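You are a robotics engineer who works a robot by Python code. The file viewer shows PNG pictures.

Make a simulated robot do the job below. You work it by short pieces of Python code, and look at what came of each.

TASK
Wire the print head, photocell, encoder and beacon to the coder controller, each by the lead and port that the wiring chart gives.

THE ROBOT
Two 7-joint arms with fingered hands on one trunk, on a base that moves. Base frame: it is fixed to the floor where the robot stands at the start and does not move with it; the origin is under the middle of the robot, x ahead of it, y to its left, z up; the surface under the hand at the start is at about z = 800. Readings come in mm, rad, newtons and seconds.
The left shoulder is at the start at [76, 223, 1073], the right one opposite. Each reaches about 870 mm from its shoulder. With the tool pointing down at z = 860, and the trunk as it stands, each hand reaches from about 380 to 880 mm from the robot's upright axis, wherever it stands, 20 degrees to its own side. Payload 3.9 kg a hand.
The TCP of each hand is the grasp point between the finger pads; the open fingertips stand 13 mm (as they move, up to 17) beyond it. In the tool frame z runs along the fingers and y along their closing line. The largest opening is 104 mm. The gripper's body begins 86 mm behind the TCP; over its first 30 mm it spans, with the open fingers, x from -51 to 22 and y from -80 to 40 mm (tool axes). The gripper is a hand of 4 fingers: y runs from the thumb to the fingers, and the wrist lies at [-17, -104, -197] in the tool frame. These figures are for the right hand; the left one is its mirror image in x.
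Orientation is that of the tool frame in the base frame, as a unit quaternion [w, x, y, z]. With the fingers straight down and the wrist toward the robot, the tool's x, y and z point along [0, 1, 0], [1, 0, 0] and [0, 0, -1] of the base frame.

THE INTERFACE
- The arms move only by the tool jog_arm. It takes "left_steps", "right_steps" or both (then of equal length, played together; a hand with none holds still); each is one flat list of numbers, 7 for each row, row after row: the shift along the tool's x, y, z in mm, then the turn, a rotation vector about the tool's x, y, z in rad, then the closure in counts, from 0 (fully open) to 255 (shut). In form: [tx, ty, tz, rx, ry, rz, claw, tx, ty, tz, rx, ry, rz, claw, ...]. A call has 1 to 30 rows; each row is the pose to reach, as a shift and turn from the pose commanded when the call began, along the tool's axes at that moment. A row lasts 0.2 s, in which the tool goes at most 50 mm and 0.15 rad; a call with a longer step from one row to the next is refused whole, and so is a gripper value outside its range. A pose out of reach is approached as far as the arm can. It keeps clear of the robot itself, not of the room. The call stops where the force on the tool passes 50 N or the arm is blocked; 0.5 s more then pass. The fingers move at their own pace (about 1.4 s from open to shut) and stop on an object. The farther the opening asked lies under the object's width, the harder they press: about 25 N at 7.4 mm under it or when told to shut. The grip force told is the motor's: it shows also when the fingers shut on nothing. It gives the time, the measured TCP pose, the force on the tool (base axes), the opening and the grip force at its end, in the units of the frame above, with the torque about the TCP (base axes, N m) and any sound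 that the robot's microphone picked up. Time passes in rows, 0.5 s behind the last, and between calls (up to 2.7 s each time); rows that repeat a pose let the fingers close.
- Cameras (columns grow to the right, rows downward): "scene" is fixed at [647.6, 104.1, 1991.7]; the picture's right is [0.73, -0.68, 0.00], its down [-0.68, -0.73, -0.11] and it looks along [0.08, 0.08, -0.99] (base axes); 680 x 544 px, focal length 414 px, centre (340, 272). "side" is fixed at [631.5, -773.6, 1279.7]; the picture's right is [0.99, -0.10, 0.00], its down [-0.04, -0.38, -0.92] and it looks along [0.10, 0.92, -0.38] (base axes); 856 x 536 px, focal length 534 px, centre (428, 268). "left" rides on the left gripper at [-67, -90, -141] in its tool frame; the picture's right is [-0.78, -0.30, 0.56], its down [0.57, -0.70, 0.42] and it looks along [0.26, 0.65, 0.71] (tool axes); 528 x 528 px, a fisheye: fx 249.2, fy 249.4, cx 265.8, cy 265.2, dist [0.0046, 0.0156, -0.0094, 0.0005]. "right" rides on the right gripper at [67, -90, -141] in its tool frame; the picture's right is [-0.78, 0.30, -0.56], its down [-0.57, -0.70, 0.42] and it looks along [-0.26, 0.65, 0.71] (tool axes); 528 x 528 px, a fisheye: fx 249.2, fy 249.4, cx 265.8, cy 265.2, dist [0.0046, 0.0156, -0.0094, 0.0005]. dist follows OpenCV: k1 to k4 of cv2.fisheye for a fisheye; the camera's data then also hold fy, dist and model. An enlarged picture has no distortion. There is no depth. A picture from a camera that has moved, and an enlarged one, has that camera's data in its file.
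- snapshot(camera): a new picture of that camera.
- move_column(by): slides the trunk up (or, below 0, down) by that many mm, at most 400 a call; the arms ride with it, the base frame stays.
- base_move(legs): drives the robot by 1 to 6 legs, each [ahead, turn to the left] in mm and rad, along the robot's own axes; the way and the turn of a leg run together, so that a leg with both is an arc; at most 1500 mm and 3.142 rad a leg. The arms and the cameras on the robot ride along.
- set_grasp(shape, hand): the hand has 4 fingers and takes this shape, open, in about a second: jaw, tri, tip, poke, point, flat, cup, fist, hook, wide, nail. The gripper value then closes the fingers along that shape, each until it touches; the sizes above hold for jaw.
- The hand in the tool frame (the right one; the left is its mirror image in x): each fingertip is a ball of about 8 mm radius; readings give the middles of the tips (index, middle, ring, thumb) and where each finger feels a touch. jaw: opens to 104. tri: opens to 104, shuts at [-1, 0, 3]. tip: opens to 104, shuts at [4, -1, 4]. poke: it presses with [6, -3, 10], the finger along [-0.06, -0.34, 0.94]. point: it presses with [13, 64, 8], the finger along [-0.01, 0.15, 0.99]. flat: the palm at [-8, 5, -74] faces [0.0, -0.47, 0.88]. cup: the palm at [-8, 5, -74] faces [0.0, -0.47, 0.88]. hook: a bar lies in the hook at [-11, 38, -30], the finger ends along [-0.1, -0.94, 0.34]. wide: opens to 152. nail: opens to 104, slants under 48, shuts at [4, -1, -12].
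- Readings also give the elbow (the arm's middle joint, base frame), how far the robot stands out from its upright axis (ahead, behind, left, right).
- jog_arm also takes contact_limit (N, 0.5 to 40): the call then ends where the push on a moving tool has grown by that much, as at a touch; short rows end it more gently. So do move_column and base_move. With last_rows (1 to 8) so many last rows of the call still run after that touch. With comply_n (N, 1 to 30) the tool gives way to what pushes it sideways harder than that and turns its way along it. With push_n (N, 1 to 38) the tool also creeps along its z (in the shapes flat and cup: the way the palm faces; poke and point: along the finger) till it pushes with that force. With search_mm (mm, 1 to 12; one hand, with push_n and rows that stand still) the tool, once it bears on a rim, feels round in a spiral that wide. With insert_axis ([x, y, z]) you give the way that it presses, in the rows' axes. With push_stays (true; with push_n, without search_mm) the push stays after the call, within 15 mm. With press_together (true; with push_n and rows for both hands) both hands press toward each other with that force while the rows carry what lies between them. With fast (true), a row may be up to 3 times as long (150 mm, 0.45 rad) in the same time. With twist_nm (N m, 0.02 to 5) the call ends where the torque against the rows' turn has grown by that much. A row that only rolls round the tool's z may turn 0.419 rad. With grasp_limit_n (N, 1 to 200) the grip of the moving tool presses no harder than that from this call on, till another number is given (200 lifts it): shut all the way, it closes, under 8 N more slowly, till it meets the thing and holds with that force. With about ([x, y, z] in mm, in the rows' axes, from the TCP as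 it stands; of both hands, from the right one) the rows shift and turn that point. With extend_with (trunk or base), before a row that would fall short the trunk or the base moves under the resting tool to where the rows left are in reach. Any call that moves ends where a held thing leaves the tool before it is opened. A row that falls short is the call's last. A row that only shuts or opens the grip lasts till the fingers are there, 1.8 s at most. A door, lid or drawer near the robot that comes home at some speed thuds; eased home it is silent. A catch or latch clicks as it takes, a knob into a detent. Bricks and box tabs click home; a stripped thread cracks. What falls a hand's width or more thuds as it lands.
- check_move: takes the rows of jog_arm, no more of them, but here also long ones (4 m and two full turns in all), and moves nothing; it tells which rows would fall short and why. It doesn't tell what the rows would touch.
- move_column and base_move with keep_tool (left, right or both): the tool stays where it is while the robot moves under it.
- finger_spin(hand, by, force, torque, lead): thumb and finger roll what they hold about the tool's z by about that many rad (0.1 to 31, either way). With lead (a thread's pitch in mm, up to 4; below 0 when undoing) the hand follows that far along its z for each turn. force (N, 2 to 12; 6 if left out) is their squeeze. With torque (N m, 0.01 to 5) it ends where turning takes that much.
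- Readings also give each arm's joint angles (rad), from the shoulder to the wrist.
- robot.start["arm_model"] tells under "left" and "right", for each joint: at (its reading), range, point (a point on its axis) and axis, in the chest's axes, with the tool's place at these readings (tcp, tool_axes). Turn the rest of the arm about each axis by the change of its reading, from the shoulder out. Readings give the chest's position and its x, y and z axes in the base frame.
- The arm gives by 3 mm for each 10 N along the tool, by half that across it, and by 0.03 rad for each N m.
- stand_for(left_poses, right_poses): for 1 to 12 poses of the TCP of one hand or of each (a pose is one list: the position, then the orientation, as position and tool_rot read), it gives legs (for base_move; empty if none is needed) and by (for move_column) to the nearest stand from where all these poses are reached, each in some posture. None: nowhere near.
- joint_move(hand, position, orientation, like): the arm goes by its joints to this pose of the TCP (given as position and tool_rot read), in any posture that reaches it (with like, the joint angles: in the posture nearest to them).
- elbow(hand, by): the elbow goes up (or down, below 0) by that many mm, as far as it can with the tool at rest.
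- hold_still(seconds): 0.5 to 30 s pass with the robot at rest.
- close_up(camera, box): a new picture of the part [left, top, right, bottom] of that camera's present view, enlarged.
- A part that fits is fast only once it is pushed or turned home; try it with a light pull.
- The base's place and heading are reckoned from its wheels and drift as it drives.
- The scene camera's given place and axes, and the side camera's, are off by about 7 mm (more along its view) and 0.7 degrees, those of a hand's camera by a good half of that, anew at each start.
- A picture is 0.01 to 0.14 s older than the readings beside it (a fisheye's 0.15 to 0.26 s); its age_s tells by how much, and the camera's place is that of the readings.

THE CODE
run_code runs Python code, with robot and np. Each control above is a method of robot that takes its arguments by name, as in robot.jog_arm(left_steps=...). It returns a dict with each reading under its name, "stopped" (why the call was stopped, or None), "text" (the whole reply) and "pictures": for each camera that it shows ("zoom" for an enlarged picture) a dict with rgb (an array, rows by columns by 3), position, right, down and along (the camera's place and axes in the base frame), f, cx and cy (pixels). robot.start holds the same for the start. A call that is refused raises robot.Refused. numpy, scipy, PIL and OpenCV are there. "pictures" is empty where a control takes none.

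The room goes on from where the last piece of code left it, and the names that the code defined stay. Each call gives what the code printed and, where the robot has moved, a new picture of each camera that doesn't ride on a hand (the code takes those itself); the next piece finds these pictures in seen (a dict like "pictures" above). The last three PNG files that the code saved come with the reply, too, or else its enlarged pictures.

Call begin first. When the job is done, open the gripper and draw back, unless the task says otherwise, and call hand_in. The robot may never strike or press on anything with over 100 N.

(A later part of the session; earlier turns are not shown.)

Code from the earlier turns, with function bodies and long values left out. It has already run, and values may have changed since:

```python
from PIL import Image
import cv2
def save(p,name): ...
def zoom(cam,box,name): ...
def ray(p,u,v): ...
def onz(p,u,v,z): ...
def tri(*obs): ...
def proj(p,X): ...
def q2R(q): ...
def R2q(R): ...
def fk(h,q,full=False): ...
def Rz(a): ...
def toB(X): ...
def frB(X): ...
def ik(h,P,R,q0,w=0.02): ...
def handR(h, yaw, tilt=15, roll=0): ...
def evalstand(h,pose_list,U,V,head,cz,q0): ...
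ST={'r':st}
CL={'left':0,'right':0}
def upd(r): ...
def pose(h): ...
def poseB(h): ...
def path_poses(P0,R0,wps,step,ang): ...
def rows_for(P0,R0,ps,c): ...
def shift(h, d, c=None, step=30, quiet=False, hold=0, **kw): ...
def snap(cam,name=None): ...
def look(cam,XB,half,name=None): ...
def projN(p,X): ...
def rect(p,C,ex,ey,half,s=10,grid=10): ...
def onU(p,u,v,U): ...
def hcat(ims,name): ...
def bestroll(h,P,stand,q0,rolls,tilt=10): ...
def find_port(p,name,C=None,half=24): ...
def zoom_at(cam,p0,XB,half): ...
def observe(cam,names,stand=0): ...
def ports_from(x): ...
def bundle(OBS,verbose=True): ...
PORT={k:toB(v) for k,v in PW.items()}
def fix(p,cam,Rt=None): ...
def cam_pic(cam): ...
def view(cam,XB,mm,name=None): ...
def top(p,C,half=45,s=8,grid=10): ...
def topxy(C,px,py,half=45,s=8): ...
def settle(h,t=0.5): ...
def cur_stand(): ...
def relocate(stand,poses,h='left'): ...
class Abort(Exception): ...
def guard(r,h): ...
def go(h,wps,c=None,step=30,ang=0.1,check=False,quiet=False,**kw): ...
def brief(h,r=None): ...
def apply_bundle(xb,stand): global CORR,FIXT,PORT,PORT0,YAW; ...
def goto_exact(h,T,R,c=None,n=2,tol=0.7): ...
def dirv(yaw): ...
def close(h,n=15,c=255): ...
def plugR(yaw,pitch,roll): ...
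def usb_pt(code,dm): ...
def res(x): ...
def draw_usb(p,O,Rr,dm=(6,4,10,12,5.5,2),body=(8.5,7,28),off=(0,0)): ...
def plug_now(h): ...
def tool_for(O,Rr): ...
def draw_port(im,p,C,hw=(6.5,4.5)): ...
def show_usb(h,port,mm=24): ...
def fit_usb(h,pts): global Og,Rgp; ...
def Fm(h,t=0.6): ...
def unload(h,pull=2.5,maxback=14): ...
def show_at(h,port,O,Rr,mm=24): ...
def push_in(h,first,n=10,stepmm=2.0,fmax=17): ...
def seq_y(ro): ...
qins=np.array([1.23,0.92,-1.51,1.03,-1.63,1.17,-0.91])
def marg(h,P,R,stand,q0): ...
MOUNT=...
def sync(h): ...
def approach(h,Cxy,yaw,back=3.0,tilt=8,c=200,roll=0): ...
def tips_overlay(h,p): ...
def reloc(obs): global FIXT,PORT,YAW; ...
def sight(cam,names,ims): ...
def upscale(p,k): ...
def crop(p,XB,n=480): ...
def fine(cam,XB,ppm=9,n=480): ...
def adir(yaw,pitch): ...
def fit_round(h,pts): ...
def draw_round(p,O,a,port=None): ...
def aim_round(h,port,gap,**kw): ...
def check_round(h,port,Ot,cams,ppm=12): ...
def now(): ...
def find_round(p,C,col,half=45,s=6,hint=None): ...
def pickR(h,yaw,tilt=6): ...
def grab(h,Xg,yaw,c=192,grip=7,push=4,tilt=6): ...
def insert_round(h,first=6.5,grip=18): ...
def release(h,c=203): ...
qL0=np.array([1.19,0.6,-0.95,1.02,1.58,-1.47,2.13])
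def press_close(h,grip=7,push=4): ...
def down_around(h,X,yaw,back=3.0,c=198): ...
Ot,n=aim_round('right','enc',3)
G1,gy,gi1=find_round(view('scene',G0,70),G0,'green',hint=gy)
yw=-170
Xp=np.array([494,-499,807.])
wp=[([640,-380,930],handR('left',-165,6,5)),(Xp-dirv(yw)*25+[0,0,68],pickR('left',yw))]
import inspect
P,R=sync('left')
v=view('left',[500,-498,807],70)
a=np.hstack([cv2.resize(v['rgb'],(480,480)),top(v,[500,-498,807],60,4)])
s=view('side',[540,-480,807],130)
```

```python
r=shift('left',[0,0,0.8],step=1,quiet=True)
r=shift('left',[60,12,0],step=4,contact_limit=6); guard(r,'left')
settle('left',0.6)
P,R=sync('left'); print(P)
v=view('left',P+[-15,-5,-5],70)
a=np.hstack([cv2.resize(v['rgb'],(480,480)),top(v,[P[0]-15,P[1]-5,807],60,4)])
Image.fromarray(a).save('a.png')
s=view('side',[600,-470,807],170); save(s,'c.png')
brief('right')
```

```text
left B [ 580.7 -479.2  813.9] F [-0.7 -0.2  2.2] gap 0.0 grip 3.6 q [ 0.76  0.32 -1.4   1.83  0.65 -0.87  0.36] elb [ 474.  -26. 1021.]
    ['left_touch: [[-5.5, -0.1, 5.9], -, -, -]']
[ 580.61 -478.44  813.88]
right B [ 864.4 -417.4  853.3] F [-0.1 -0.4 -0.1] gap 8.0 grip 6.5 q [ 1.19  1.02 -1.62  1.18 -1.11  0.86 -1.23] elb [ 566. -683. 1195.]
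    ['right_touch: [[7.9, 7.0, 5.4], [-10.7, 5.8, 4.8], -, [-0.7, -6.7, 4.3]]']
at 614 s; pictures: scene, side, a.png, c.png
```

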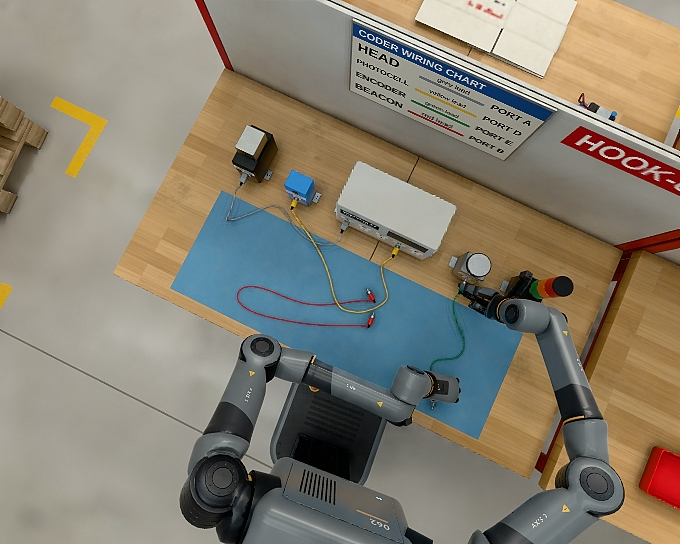

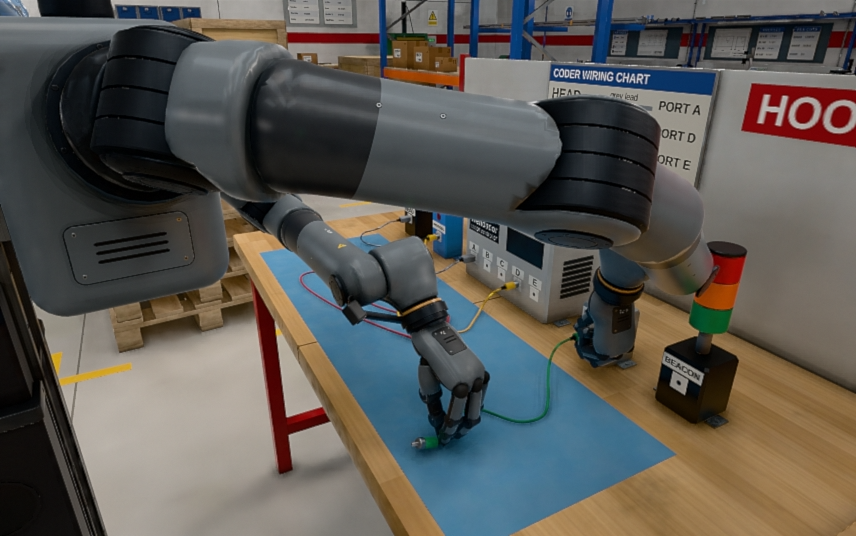

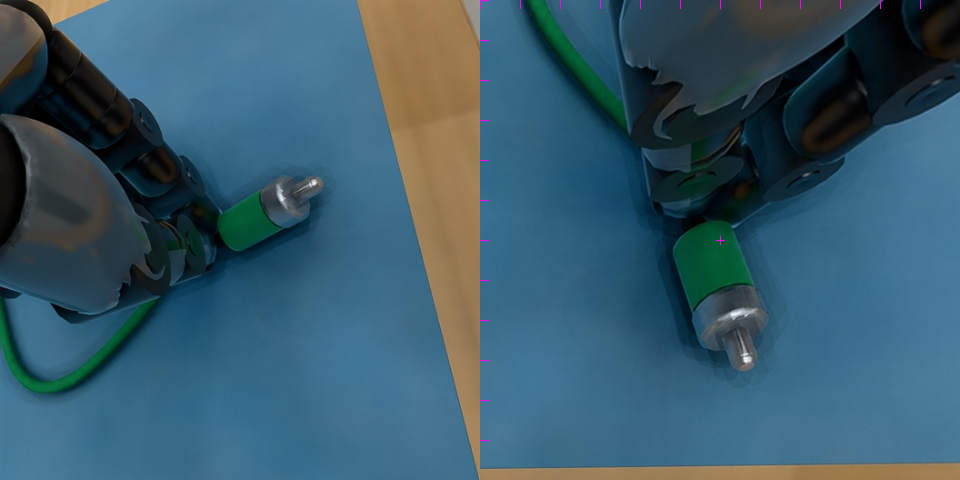

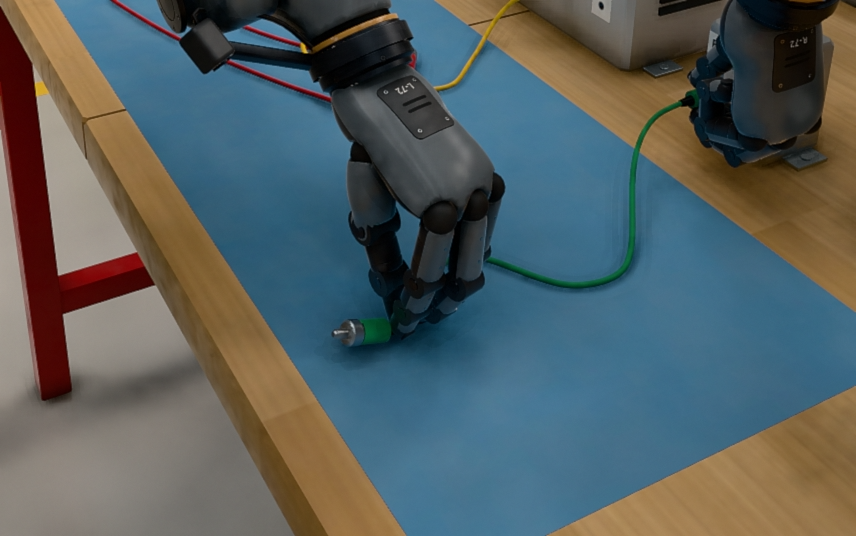

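```python
print(Ot, n, PORT['enc'])
shift('right',[0,-1.2,0.5]); settle('right',0.5)
vs=check_round('right','enc',Ot,['right','scene','left'])
```

```text
[ 881.28 -413.08  849.06] [1.   0.01 0.  ] [ 893.68 -412.99  849.06]
right B [ 863.9 -419.3  852.9] F [-0.8 -0.4  0.7] gap 8.0 grip 6.9 q [ 1.19  1.02 -1.62  1.18 -1.11  0.86 -1.24] elb [ 564. -687. 1195.]
    ['right_touch: [[7.5, 6.9, 5.5], [-10.2, 6.4, 4.3], -, [-1.8, -7.4, 5.4]]']
at 615 s; pictures: scene, side, a.png, b.png, c.png
```

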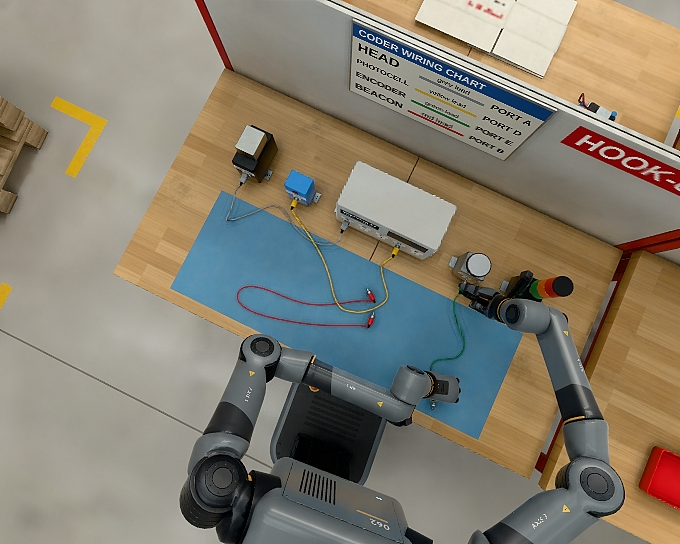

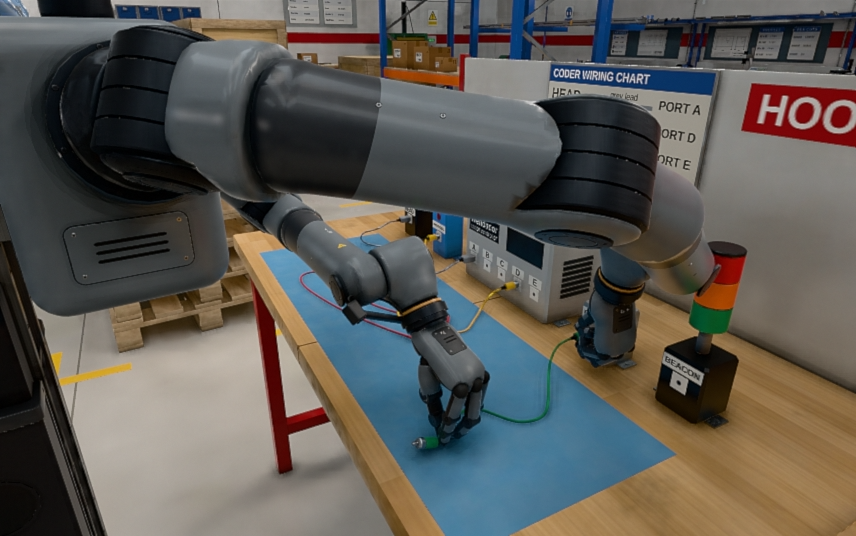

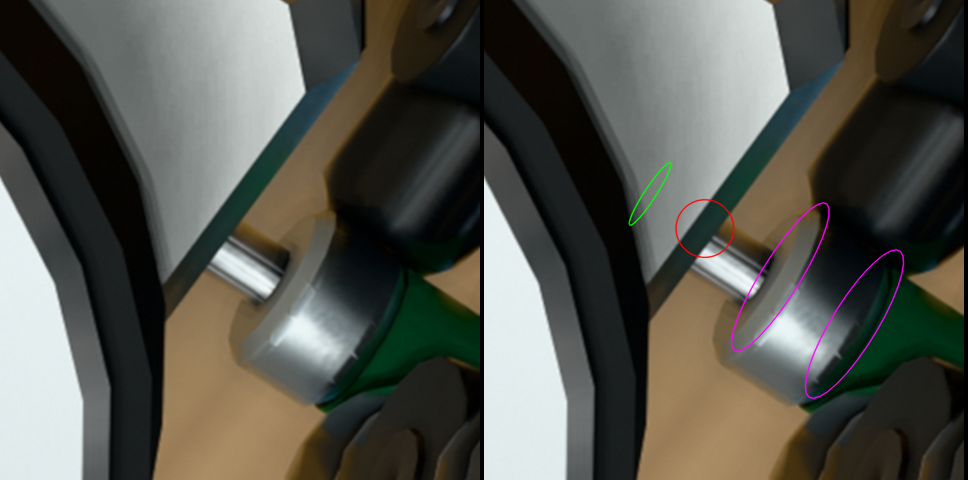

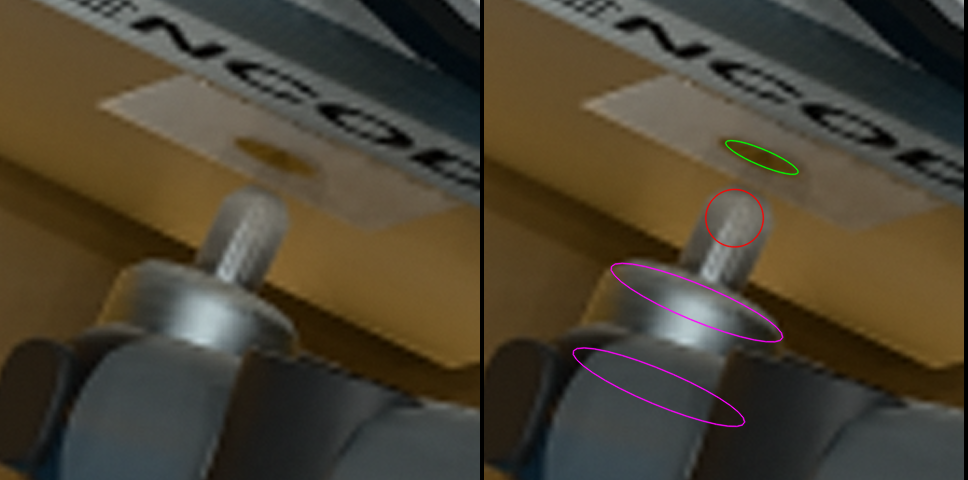

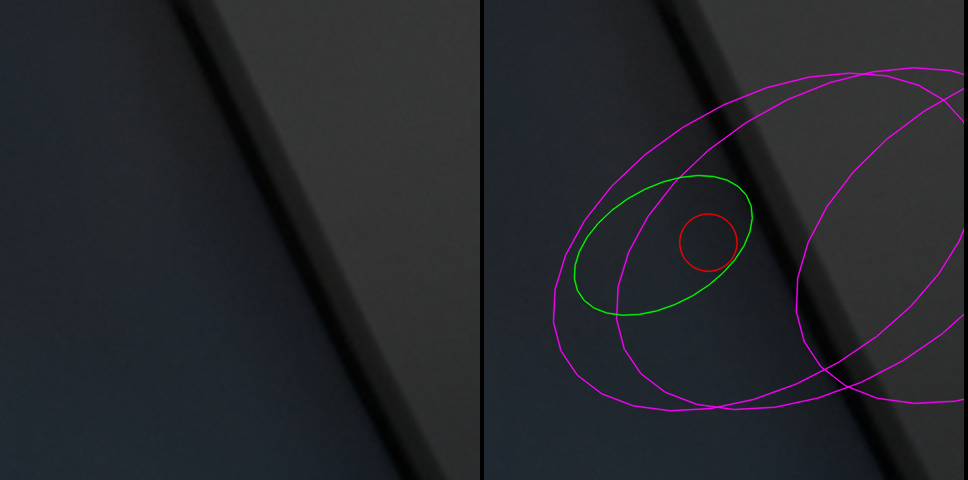

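```python
ok=insert_round('right',first=6.5); print(ok); brief('right')
vs=check_round('right','enc',PORT['enc'],['right','scene'])
```

```text
right B [ 868.6 -419.4  854.4] F [-2.2  0.   0.7] gap 9.4 grip 7.5 q [ 1.19  1.01 -1.62  1.16 -1.1   0.87 -1.25] elb [ 567. -679. 1194.]
    ['right_touch: [[7.6, 6.0, 5.2], [-11.1, 5.7, 3.6], -, [-1.0, -8.2, 4.2]]']
right B [ 869.  -419.2  853.9] F [-2.  -0.1  1.7] gap 8.2 grip 18.3 q [ 1.19  1.   -1.62  1.15 -1.11  0.87 -1.25] elb [ 567. -683. 1190.]
    ['right_touch: [[8.3, 6.5, 5.5], [-11.0, 5.7, 4.8], -, [-1.3, -6.6, 4.1]]']
0 [ 871.3 -420.   852.5] [-2.9 -0.1  0.9] 17.7 8.1 []
1 [ 871.1 -418.3  852.8] [-6.5 -0.9  1.6] 18.1 8.1 []
2 [ 873.2 -420.   854.1] [-7.9 -1.9  1.7] 18.2 8.2 []
3 [ 873.9 -419.7  853.1] [-10.4  -1.4   1.5] 18.4 8.2 []
4 [ 874.9 -418.6  852. ] [-13.   -2.1   1.7] 17.4 8.2 []
5 [ 876.5 -419.8  852.9] [-11.7  -2.    2.1] 18.1 8.2 ['heard: snap']
right B [ 877.1 -419.8  853. ] F [-15.3  -1.7   1.2] gap 8.3 grip 17.6 q [ 1.19  0.97 -1.61  1.08 -1.09  0.9  -1.28] elb [ 574. -671. 1188.]
    ['right_touch: [[8.4, 5.9, 4.5], [-10.7, 5.5, 4.3], -, [0.0, -7.0, 4.3]]']
right B [ 877.2 -419.1  853.3] F [-16.4  -2.5   2.8] gap 8.3 grip 18.1 q [ 1.19  0.97 -1.61  1.08 -1.09  0.9  -1.28] elb [ 574. -671. 1188.]
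    ['right_touch: [[7.9, 5.9, 5.1], [-11.4, 6.3, 4.1], -, [0.0, -7.1, 3.9]]']
True
right B [ 877.2 -419.1  853.3] F [-16.4  -2.5   2.8] gap 8.3 grip 18.1 q [ 1.19  0.97 -1.61  1.08 -1.09  0.9  -1.28] elb [ 574. -671. 1188.]
    ['right_touch: [[7.9, 5.9, 5.1], [-11.4, 6.3, 4.1], -, [0.0, -7.1, 3.9]]']
at 625 s; pictures: scene, side, a.png, b.png
```

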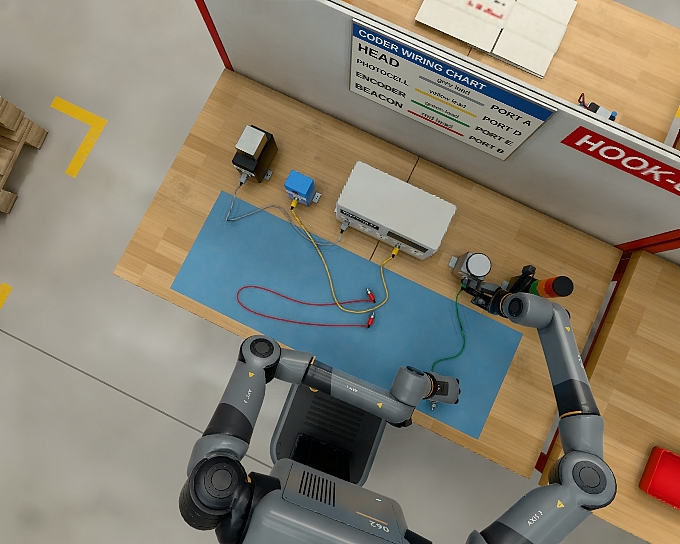

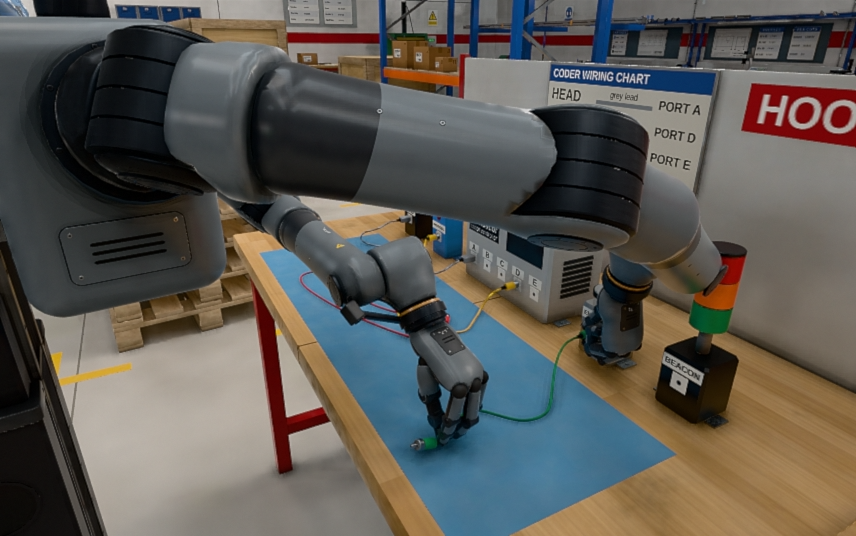

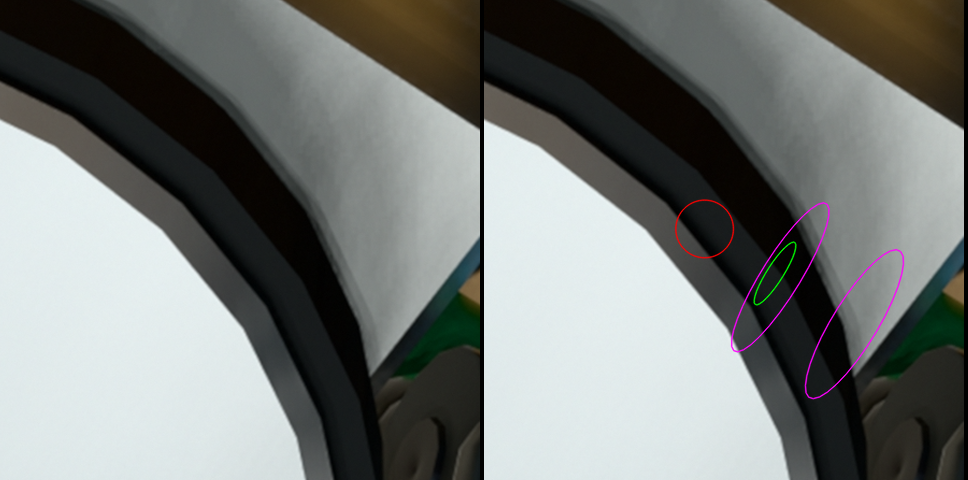

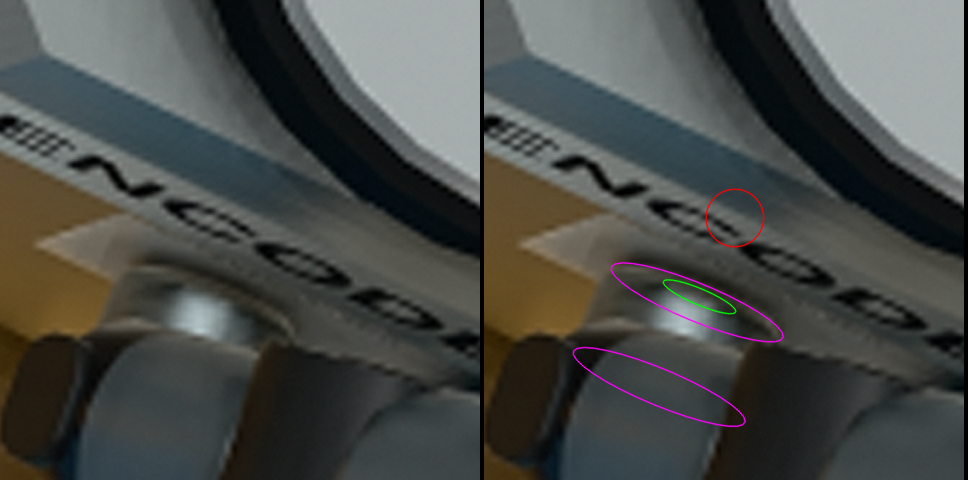

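```python
F=unload('right',pull=2,maxback=20)
P,R=sync('right'); print(P); print('cam',(P+R@MOUNT['right'][0]).round(),'wrist',(P+R@np.array([-17,-104,-197])).round(),'-z',(-R[:,2]).round(2))
s=view('side',[900,-500,930],170); save(s,'c.png')
s=view('scene',[900,-500,930],170); save(s,'b.png')
```

```text
back 0 F [-16.5  -2.1   2.5] []
  back 3.0 F [-11.6  -1.2   1.9] []
  back 6.0 F [-5.4 -0.4  1.1] []
  back 8.4 F [-2.7 -0.4  0.5] []
  back 9.9 F [ 3.  -0.7  0.9] []
[ 876.26 -418.63  855.28]
cam [ 927. -487. 1014.] wrist [ 838. -520. 1051.] -z [-0.09 -0.82  0.57]
at 631 s; pictures: scene, side, c.png, b.png
```

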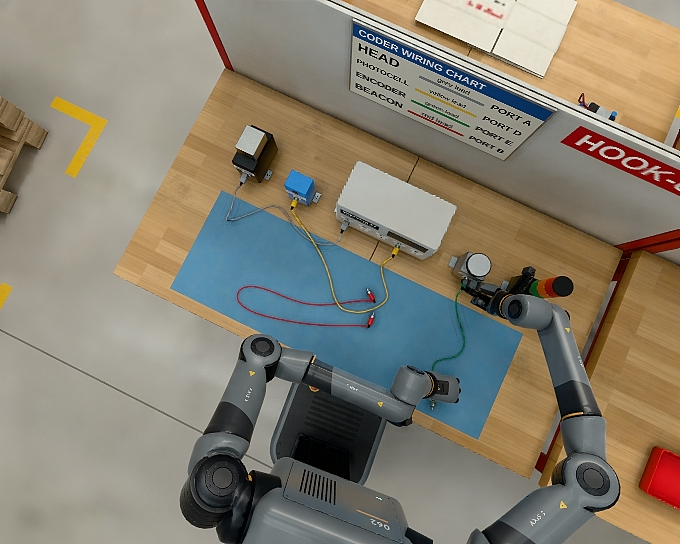

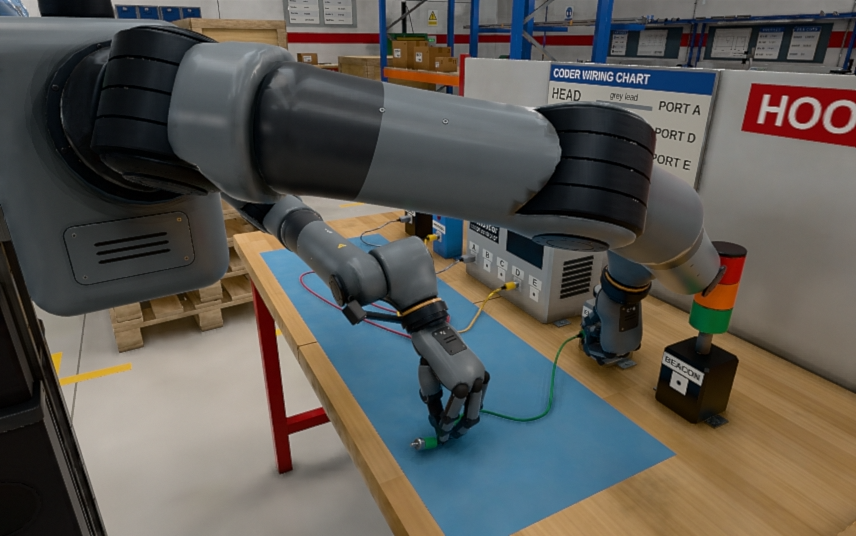

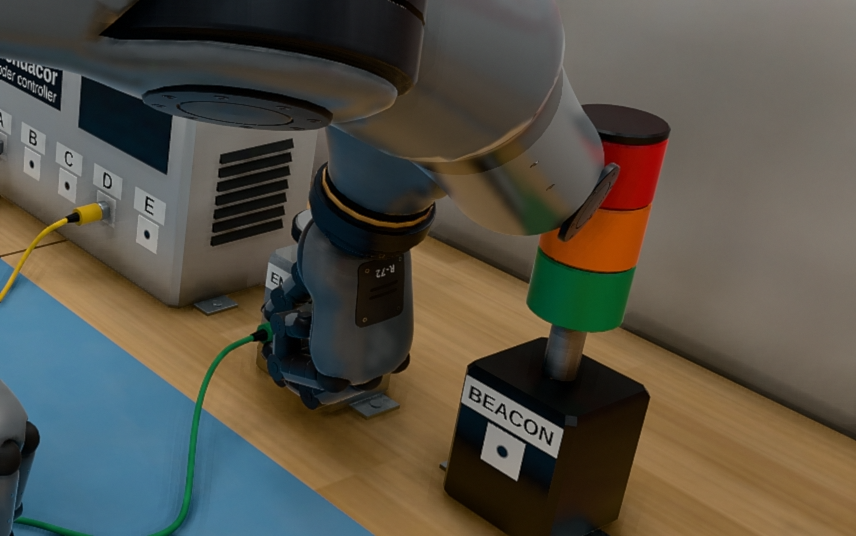

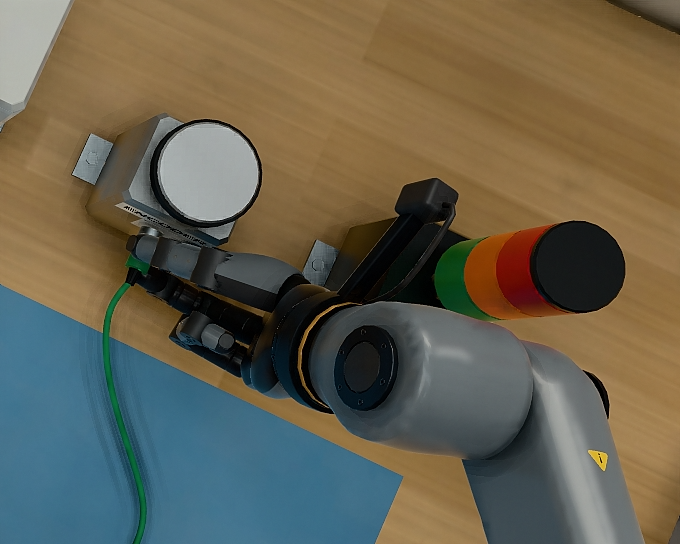

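```python
h='right'
shift(h,[1.5,0,0],quiet=True)
r=shift(h,[0,0,0],c=203,hold=3); guard(r,h)
P,R=poseB(h); d=-R[:,2].copy(); d[0]=0; d/=np.linalg.norm(d)
r=shift(h,d*26+[-4,0,0],step=3,contact_limit=4); guard(r,h)
assert not r['stopped']
r=shift(h,[-30,0,60],step=10,contact_limit=6); guard(r,h)
s=view('side',[870,-430,860],120); save(s,'c.png')
s=view('scene',[880,-416,849],50); save(s,'b.png')
```

```text
right B [ 875.6 -416.3  853.8] F [-3.8  0.7  0.5] gap 22.2 grip 0.0 q [ 1.19  0.98 -1.61  1.11 -1.1   0.88 -1.27] elb [ 572. -672. 1190.]
    ['right_touch: [[17.5, 31.4, -10.0], -, -, -]']
right B [ 873.5 -439.9  868.1] F [-0.2 -0.2  0.5] gap 21.4 grip 0.0 q [ 1.19  1.06 -1.59  1.16 -1.09  0.9  -1.29] elb [ 562. -692. 1199.]
right B [ 842.6 -440.8  927.9] F [ 0.5 -0.2 -0.4] gap 21.4 grip 0.1 q [ 1.3   1.23 -1.62  1.41 -1.11  0.93 -1.17] elb [ 539. -723. 1243.]
at 639 s; pictures: scene, side, c.png, b.png
```

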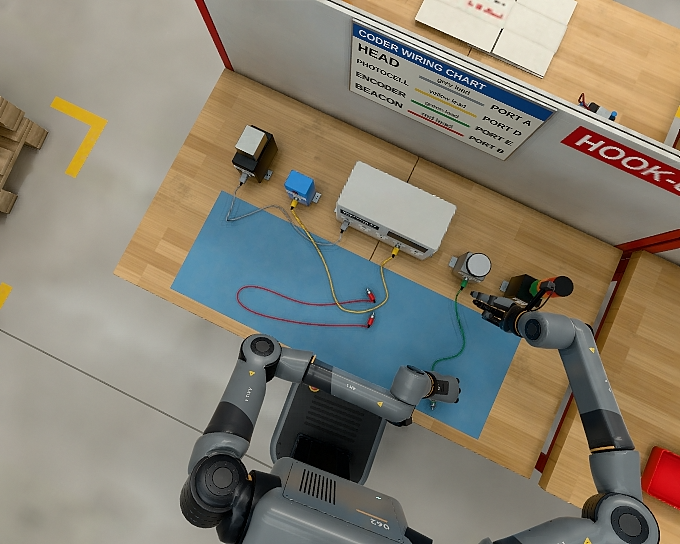

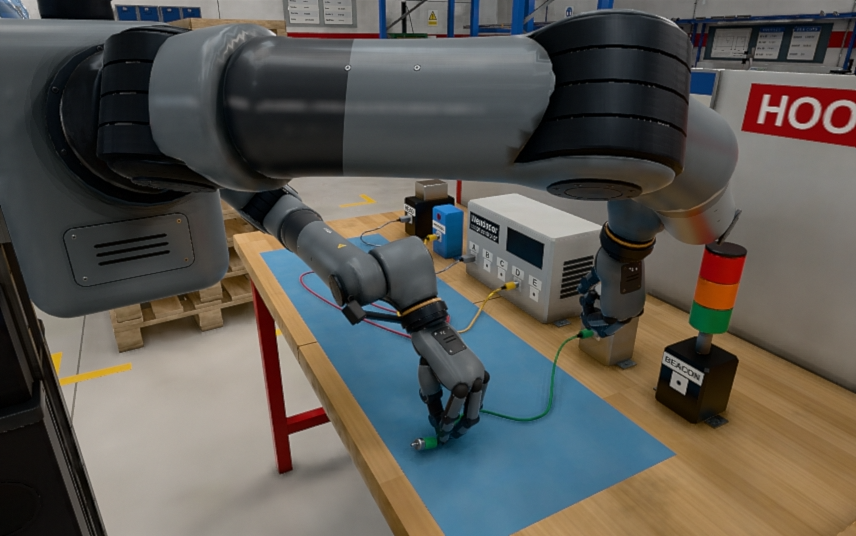

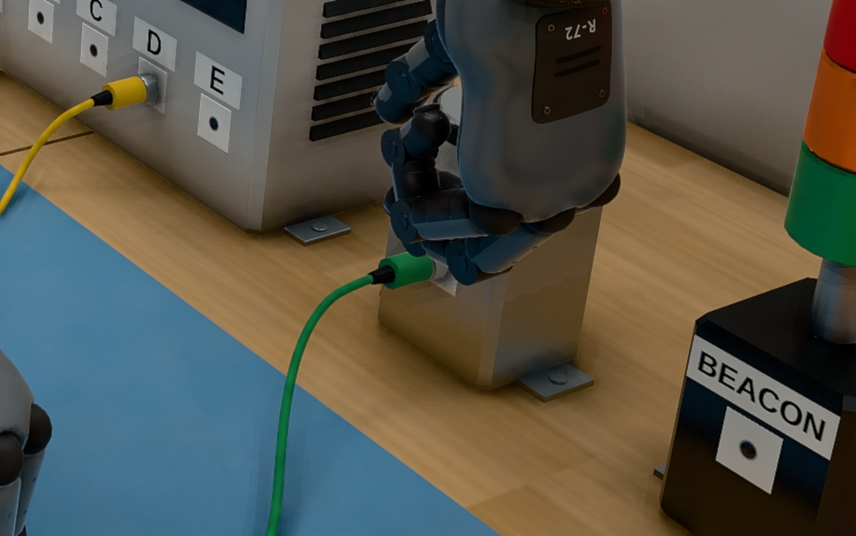

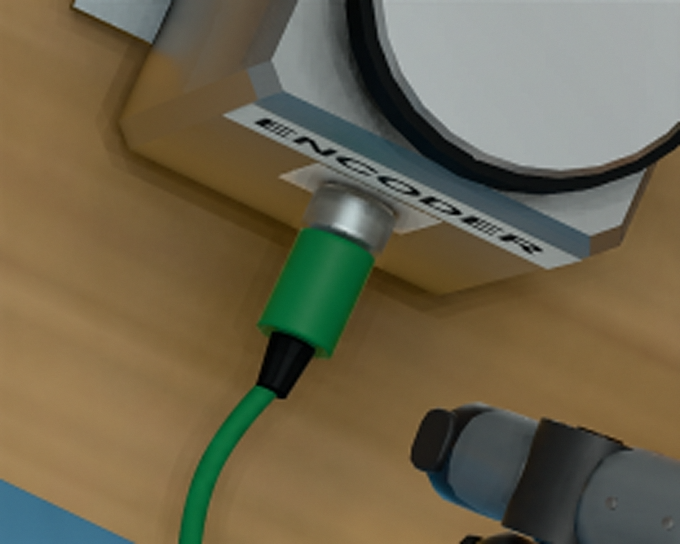

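```python
print(cur_stand(), qins, qL0)
for h in ['left','right']:
    print(h,[ (np.round(j['range'],2).tolist()) for j in robot.start['arm_model'][h]['joints']] if 'joints' in robot.start['arm_model'][h] else robot.start['arm_model'][h].keys())
go('right',[([740,-560,960],handR('right',20,6,20))],check=True)
for yaw in [-180,-200,-220]:
    for P in [[620,-400,815],[650,-330,815]]:
        print(yaw,P,end=' '); go('left',[(P,pickR('left',yaw))],check=True)
```

```text
(np.float64(216.01328043608422), np.float64(-313.84130173583213), np.float64(5.991269267865466), np.float64(1215.7)) [ 1.23  0.92 -1.51  1.03 -1.63  1.17 -0.91] [ 1.19  0.6  -0.95  1.02  1.58 -1.47  2.13]
left dict_keys(['at', 'range', 'point', 'axis', 'slides', 'tcp', 'tool_axes'])
right dict_keys(['at', 'range', 'point', 'axis', 'slides', 'tcp', 'tool_axes'])
every row is in reach
-180 [620, -400, 815] every row is in reach
-180 [650, -330, 815] every row is in reach
-200 [620, -400, 815] every row is in reach
-200 [650, -330, 815] every row is in reach
-220 [620, -400, 815] every row is in reach
-220 [650, -330, 815] every row is in reach
at 639 s; pictures: scene, side
```

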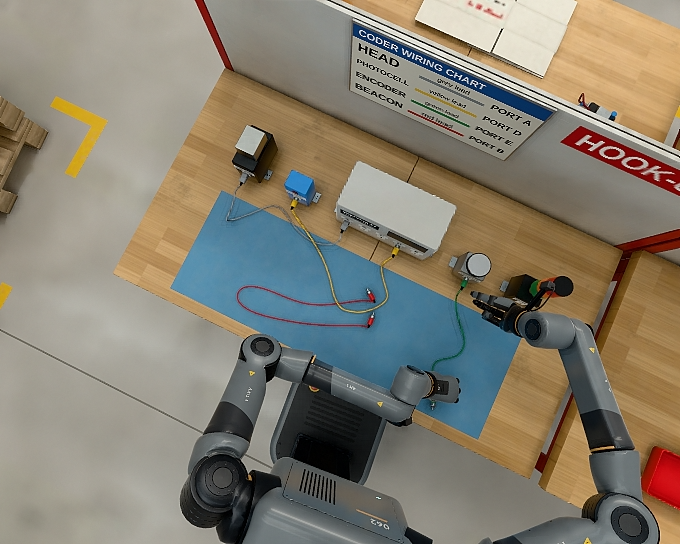

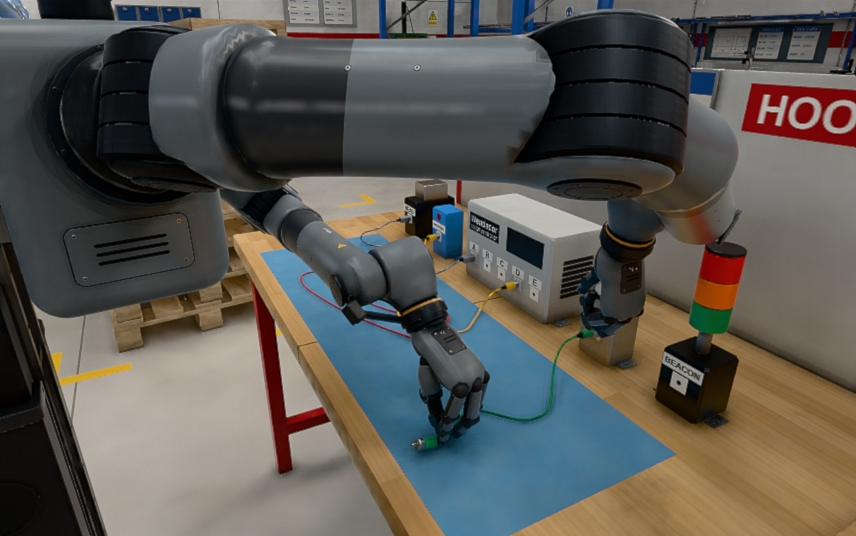

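```python
print(robot.start['arm_model']['left']['range'],robot.start['arm_model']['right']['range'])
st=cur_stand()
qL=np.array(ST['r']['left_joint_angles']) if 'left_joint_angles' in ST['r'] else None
print([k for k in ST['r'].keys()])
```

```text
[[-1.15192, 2.96706], [-0.40143, 2.56563], [-2.56563, 2.56563], [0.03491, 2.51327], [-2.86234, 2.86234], [-2.00713, 2.00713], [-3.00197, 3.00197]] [[-1.15192, 2.96706], [-0.40143, 2.56563], [-2.56563, 2.56563], [0.03491, 2.51327], [-2.86234, 2.86234], [-2.00713, 2.00713], [-3.00197, 3.00197]]
['stopped', 'text', 'time_s', 'left_position', 'left_tool_rot', 'left_contact_force', 'left_wrist_torque', 'left_finger_gap', 'left_grip_force', 'left_shape', 'left_fingertips', 'left_joint angles', 'left_elbow', 'right_position', 'right_tool_rot', 'right_contact_force', 'right_wrist_torque', 'right_finger_gap', 'right_grip_force', 'right_shape', 'right_fingertips', 'right_joint angles', 'right_elbow', "right joints allow a turn about the tool's z of", 'trunk travel left (down, up)', 'robot x, y, heading', 'stands out', 'chest position', 'chest axes', 'stops so far', 'pictures']
at 639 s; pictures: none, as the robot has not moved
```

```python
qL=ST['r']['left_joint angles']; qR=ST['r']['right_joint angles']
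for P in [[640,-380,815],[670,-340,815],[700,-330,815]]:
    q=qL
    for yaw in [-160,-180,-200,-220,-240,-260]:
        m,o=marg('left',P,pickR('left',yaw),st,q); q=o[0]
        print('L',P,yaw,round(m,2),o[0].round(2),o[4].round())
    q=qR
    for yaw in [0,45,90,120,150,180]:
        m,o=marg('right',P,pickR('right',yaw),st,q); q=o[0]
        print('R',P,yaw,round(m,2),o[0].round(2),o[4].round())
```

```text
L [640, -380, 815] -160 0.62 [ 0.67  0.53 -1.19  1.9   0.89 -0.9   0.04] [ 451.   37. 1024.]
L [640, -380, 815] -180 0.74 [ 0.82  0.51 -1.19  1.77  1.31 -0.95 -0.44] [ 485.   25. 1051.]
L [640, -380, 815] -200 0.82 [ 0.94  0.42 -1.2   1.59  1.6  -1.11 -0.87] [ 512.   -5. 1070.]
L [640, -380, 815] -220 0.71 [ 1.07  0.31 -1.25  1.39  1.79 -1.29 -1.23] [ 535.  -45. 1093.]
L [640, -380, 815] -240 0.55 [ 1.2   0.17 -1.34  1.18  1.92 -1.46 -1.56] [ 550.  -93. 1116.]
L [640, -380, 815] -260 0.39 [ 1.3   0.02 -1.44  0.99  1.97 -1.61 -1.87] [ 551. -142. 1133.]
R [640, -380, 815] 0 0.5 [ 1.61  0.48 -2.03  1.62 -1.63  1.51  0.02] [ 619. -514. 1240.]
R [640, -380, 815] 45 0.48 [ 1.67  0.56 -2.09  1.96 -2.13  1.39 -0.29] [ 617. -532. 1266.]
R [640, -380, 815] 90 0.14 [ 1.56  0.91 -2.07  2.22 -2.72  1.11 -0.86] [ 594. -636. 1263.]
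R [640, -380, 815] 120 0.26 [ 0.78  1.28 -1.3   2.18 -2.6   0.68 -2.04] [ 484. -762. 1169.]
R [640, -380, 815] 150 0.34 [ 1.62  1.11 -2.23  1.96 -2.28  0.02 -2.32] [ 563. -684. 1287.]
R [640, -380, 815] 180 0.06 [ 1.86  0.77 -2.5   1.78 -2.56 -0.43 -2.15] [ 597. -584. 1327.]
L [670, -340, 815] -160 0.65 [ 0.68  0.6  -1.12  1.86  1.04 -0.88 -0.1 ] [ 451.   55. 1036.]
L [670, -340, 815] -180 0.79 [ 0.81  0.56 -1.13  1.72  1.42 -0.99 -0.58] [ 482.   39. 1057.]
L [670, -340, 815] -200 0.84 [ 0.94  0.47 -1.15  1.53  1.67 -1.17 -0.99] [ 511.    8. 1076.]
L [670, -340, 815] -220 0.66 [ 1.07  0.36 -1.23  1.32  1.84 -1.35 -1.34] [ 536.  -32. 1099.]
L [670, -340, 815] -240 0.5 [ 1.2   0.22 -1.33  1.11  1.94 -1.51 -1.66] [ 552.  -80. 1122.]
L [670, -340, 815] -260 0.35 [ 1.3   0.07 -1.44  0.94  1.98 -1.66 -1.97] [ 554. -128. 1136.]
R [670, -340, 815] 0 0.48 [ 1.61  0.36 -2.    1.43 -1.57  1.53 -0.07] [ 617. -483. 1231.]
R [670, -340, 815] 45 0.53 [ 1.67  0.48 -2.03  1.79 -2.06  1.37 -0.39] [ 618. -510. 1258.]
R [670, -340, 815] 90 0.25 [ 1.59  0.79 -2.03  2.07 -2.61  1.07 -0.9 ] [ 607. -600. 1262.]
R [670, -340, 815] 120 0.31 [ 0.87  1.13 -1.31  2.05 -2.55  0.74 -2.06] [ 516. -731. 1152.]
R [670, -340, 815] 150 0.34 [ 1.67  0.94 -2.23  1.84 -2.23  0.01 -2.22] [ 589. -638. 1290.]
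R [670, -340, 815] 180 0.09 [ 1.86  0.63 -2.47  1.65 -2.53 -0.47 -2.06] [ 606. -546. 1320.]
L [700, -330, 815] -160 0.75 [ 0.74  0.59 -1.1   1.77  1.14 -0.88 -0.19] [ 464.   50. 1045.]
L [700, -330, 815] -180 0.91 [ 0.84  0.53 -1.09  1.6   1.48 -1.02 -0.67] [ 491.   29. 1062.]
L [700, -330, 815] -200 0.79 [ 0.97  0.43 -1.12  1.39  1.71 -1.21 -1.08] [ 519.   -5. 1081.]
L [700, -330, 815] -220 0.61 [ 1.11  0.3  -1.21  1.15  1.86 -1.4  -1.43] [ 542.  -50. 1105.]
L [700, -330, 815] -240 0.43 [ 1.23  0.14 -1.31  0.89  1.94 -1.58 -1.77] [ 553. -105. 1125.]
L [700, -330, 815] -260 0.26 [ 1.31 -0.05 -1.38  0.65  1.9  -1.75 -2.11] [ 546. -163. 1133.]
R [700, -330, 815] 0 0.46 [ 1.59  0.33 -1.99  1.3  -1.58  1.55 -0.17] [ 616. -476. 1223.]
R [700, -330, 815] 45 0.57 [ 1.64  0.48 -2.    1.69 -2.06  1.36 -0.49] [ 619. -513. 1251.]
R [700, -330, 815] 90 0.28 [ 1.52  0.81 -1.93  1.97 -2.58  1.04 -1.04] [ 604. -612. 1246.]
R [700, -330, 815] 120 0.38 [ 0.98  1.08 -1.4   1.94 -2.48  0.69 -2.07] [ 538. -713. 1162.]
R [700, -330, 815] 150 0.26 [ 1.75  0.82 -2.3   1.73 -2.26 -0.07 -2.08] [ 600. -602. 1301.]
R [700, -330, 815] 180 0.09 [ 1.85  0.57 -2.48  1.53 -2.56 -0.53 -1.98] [ 609. -530. 1312.]
at 639 s; pictures: none, as the robot has not moved
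```

```python
go('right',[([760,-520,990],handR('right',10,6,40)),([700,-640,1000],handR('right',30,6,10))],step=30)
h='left'
r=shift(h,[0,0,0.5],c=198,hold=4); guard(r,h)
r=shift(h,[0,0,30],step=6); guard(r,h)
settle(h,0.8)
P,R=sync(h)
go(h,[([P[0],P[1],880],R)],step=12); settle(h,0.8)
v=view(h,[556,-486,807],70); X,yaw,im=find_round(v,[556,-486,807],'green',hint=-160)
hcat([cv2.resize(v['rgb'],(540,540)),im],'a.png')
```

```text
right B [ 700.4 -640.1  999.9] F [-0.4 -0.5 -0.5] gap 21.4 grip 0.1 q [ 1.48  1.91 -1.61  2.13 -1.87  1.29 -1.34] elb [ 377. -795. 1320.]
left B [ 579.3 -479.9  815.6] F [-1.1 -0.2  6.3] gap 21.8 grip 0.0 q [ 0.76  0.32 -1.4   1.84  0.65 -0.88  0.37] elb [ 475.  -26. 1018.]
    ['left_touch: [-, -, -, [-6.1, -22.5, 10.3]]']
left B [ 578.5 -478.5  842.7] F [ 0.3  0.1 -0.4] gap 21.8 grip 0.1 q [ 0.79  0.34 -1.36  1.9   0.68 -0.94  0.39] elb [ 482.  -23. 1025.]
left B [ 578.9 -479.2  881.5] F [0.8 0.3 0.5] gap 21.8 grip 0.1 q [ 0.83  0.35 -1.31  1.97  0.72 -1.01  0.41] elb [ 493.  -19. 1037.]
plug [ 543.2 -466.8  807. ] -168.7 size 14.3 20.5 t 648.2
at 648 s; pictures: scene, side, a.png
```

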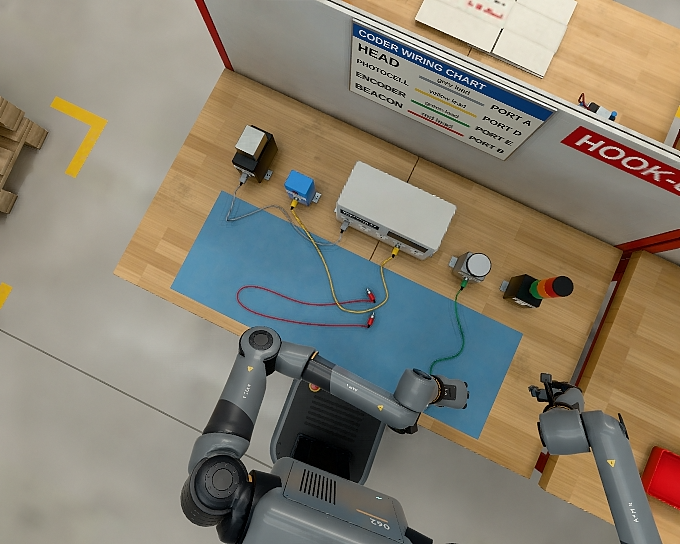

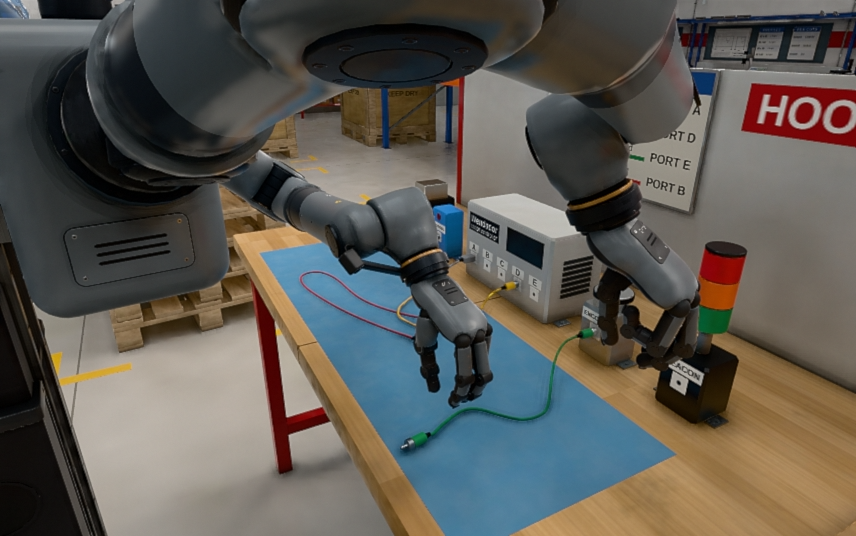

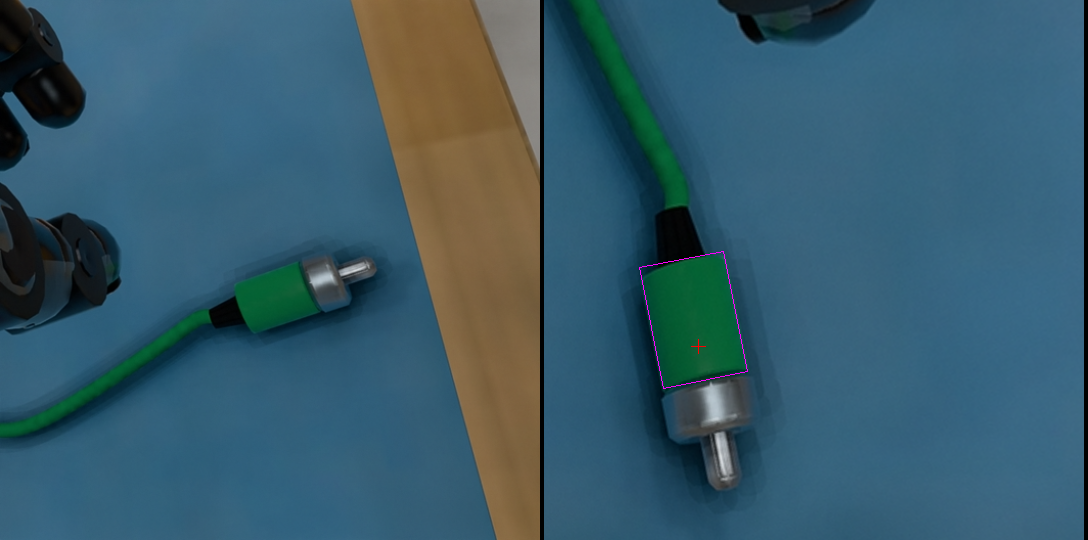

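```python
def lookplug(h,X,yaw,col,t=0.5):
    T=X-25*dirv(yaw); go(h,[([T[0],T[1],875],pickR(h,yaw))],step=20,quiet=True,c=198); settle(h,0.6)
    v=view(h,X,70); X1,y1,im=find_round(v,X,col,hint=yaw); settle(h,t)
    v=view(h,X1,70); X2,y2,im=find_round(v,X1,col,hint=y1)
    return X2,y2,np.linalg.norm(X2-X1),im
X,yaw,mv,im=lookplug('left',X,yaw,'green'); print(mv)
if mv<1.0:
    im2=down_around('left',X,yaw); Image.fromarray(im2).save('a.png')
else: Image.fromarray(im).save('a.png')
```

```text
plug [ 543.4 -466.7  807. ] -167.9 size 15.0 20.1 t 649.6
plug [ 543.2 -466.6  807. ] -168.0 size 14.9 20.3 t 650.1
0.18672535105370486
left B [ 544.1 -466.6  813.9] F [-0.1 -1.4 -0.3] gap 23.9 grip 0.1 q [ 0.75  0.38 -1.42  1.93  0.71 -0.88  0.25] elb [ 473.  -11. 1020.]
    ["stopped in row 10 (left hand): the force on the tool changed by as much as was asked; the commanded pose now lies on the row's line, as far along as the tool got"]
err [-0.4  1.4  5. ]
at 655 s; pictures: scene, side, a.png
```

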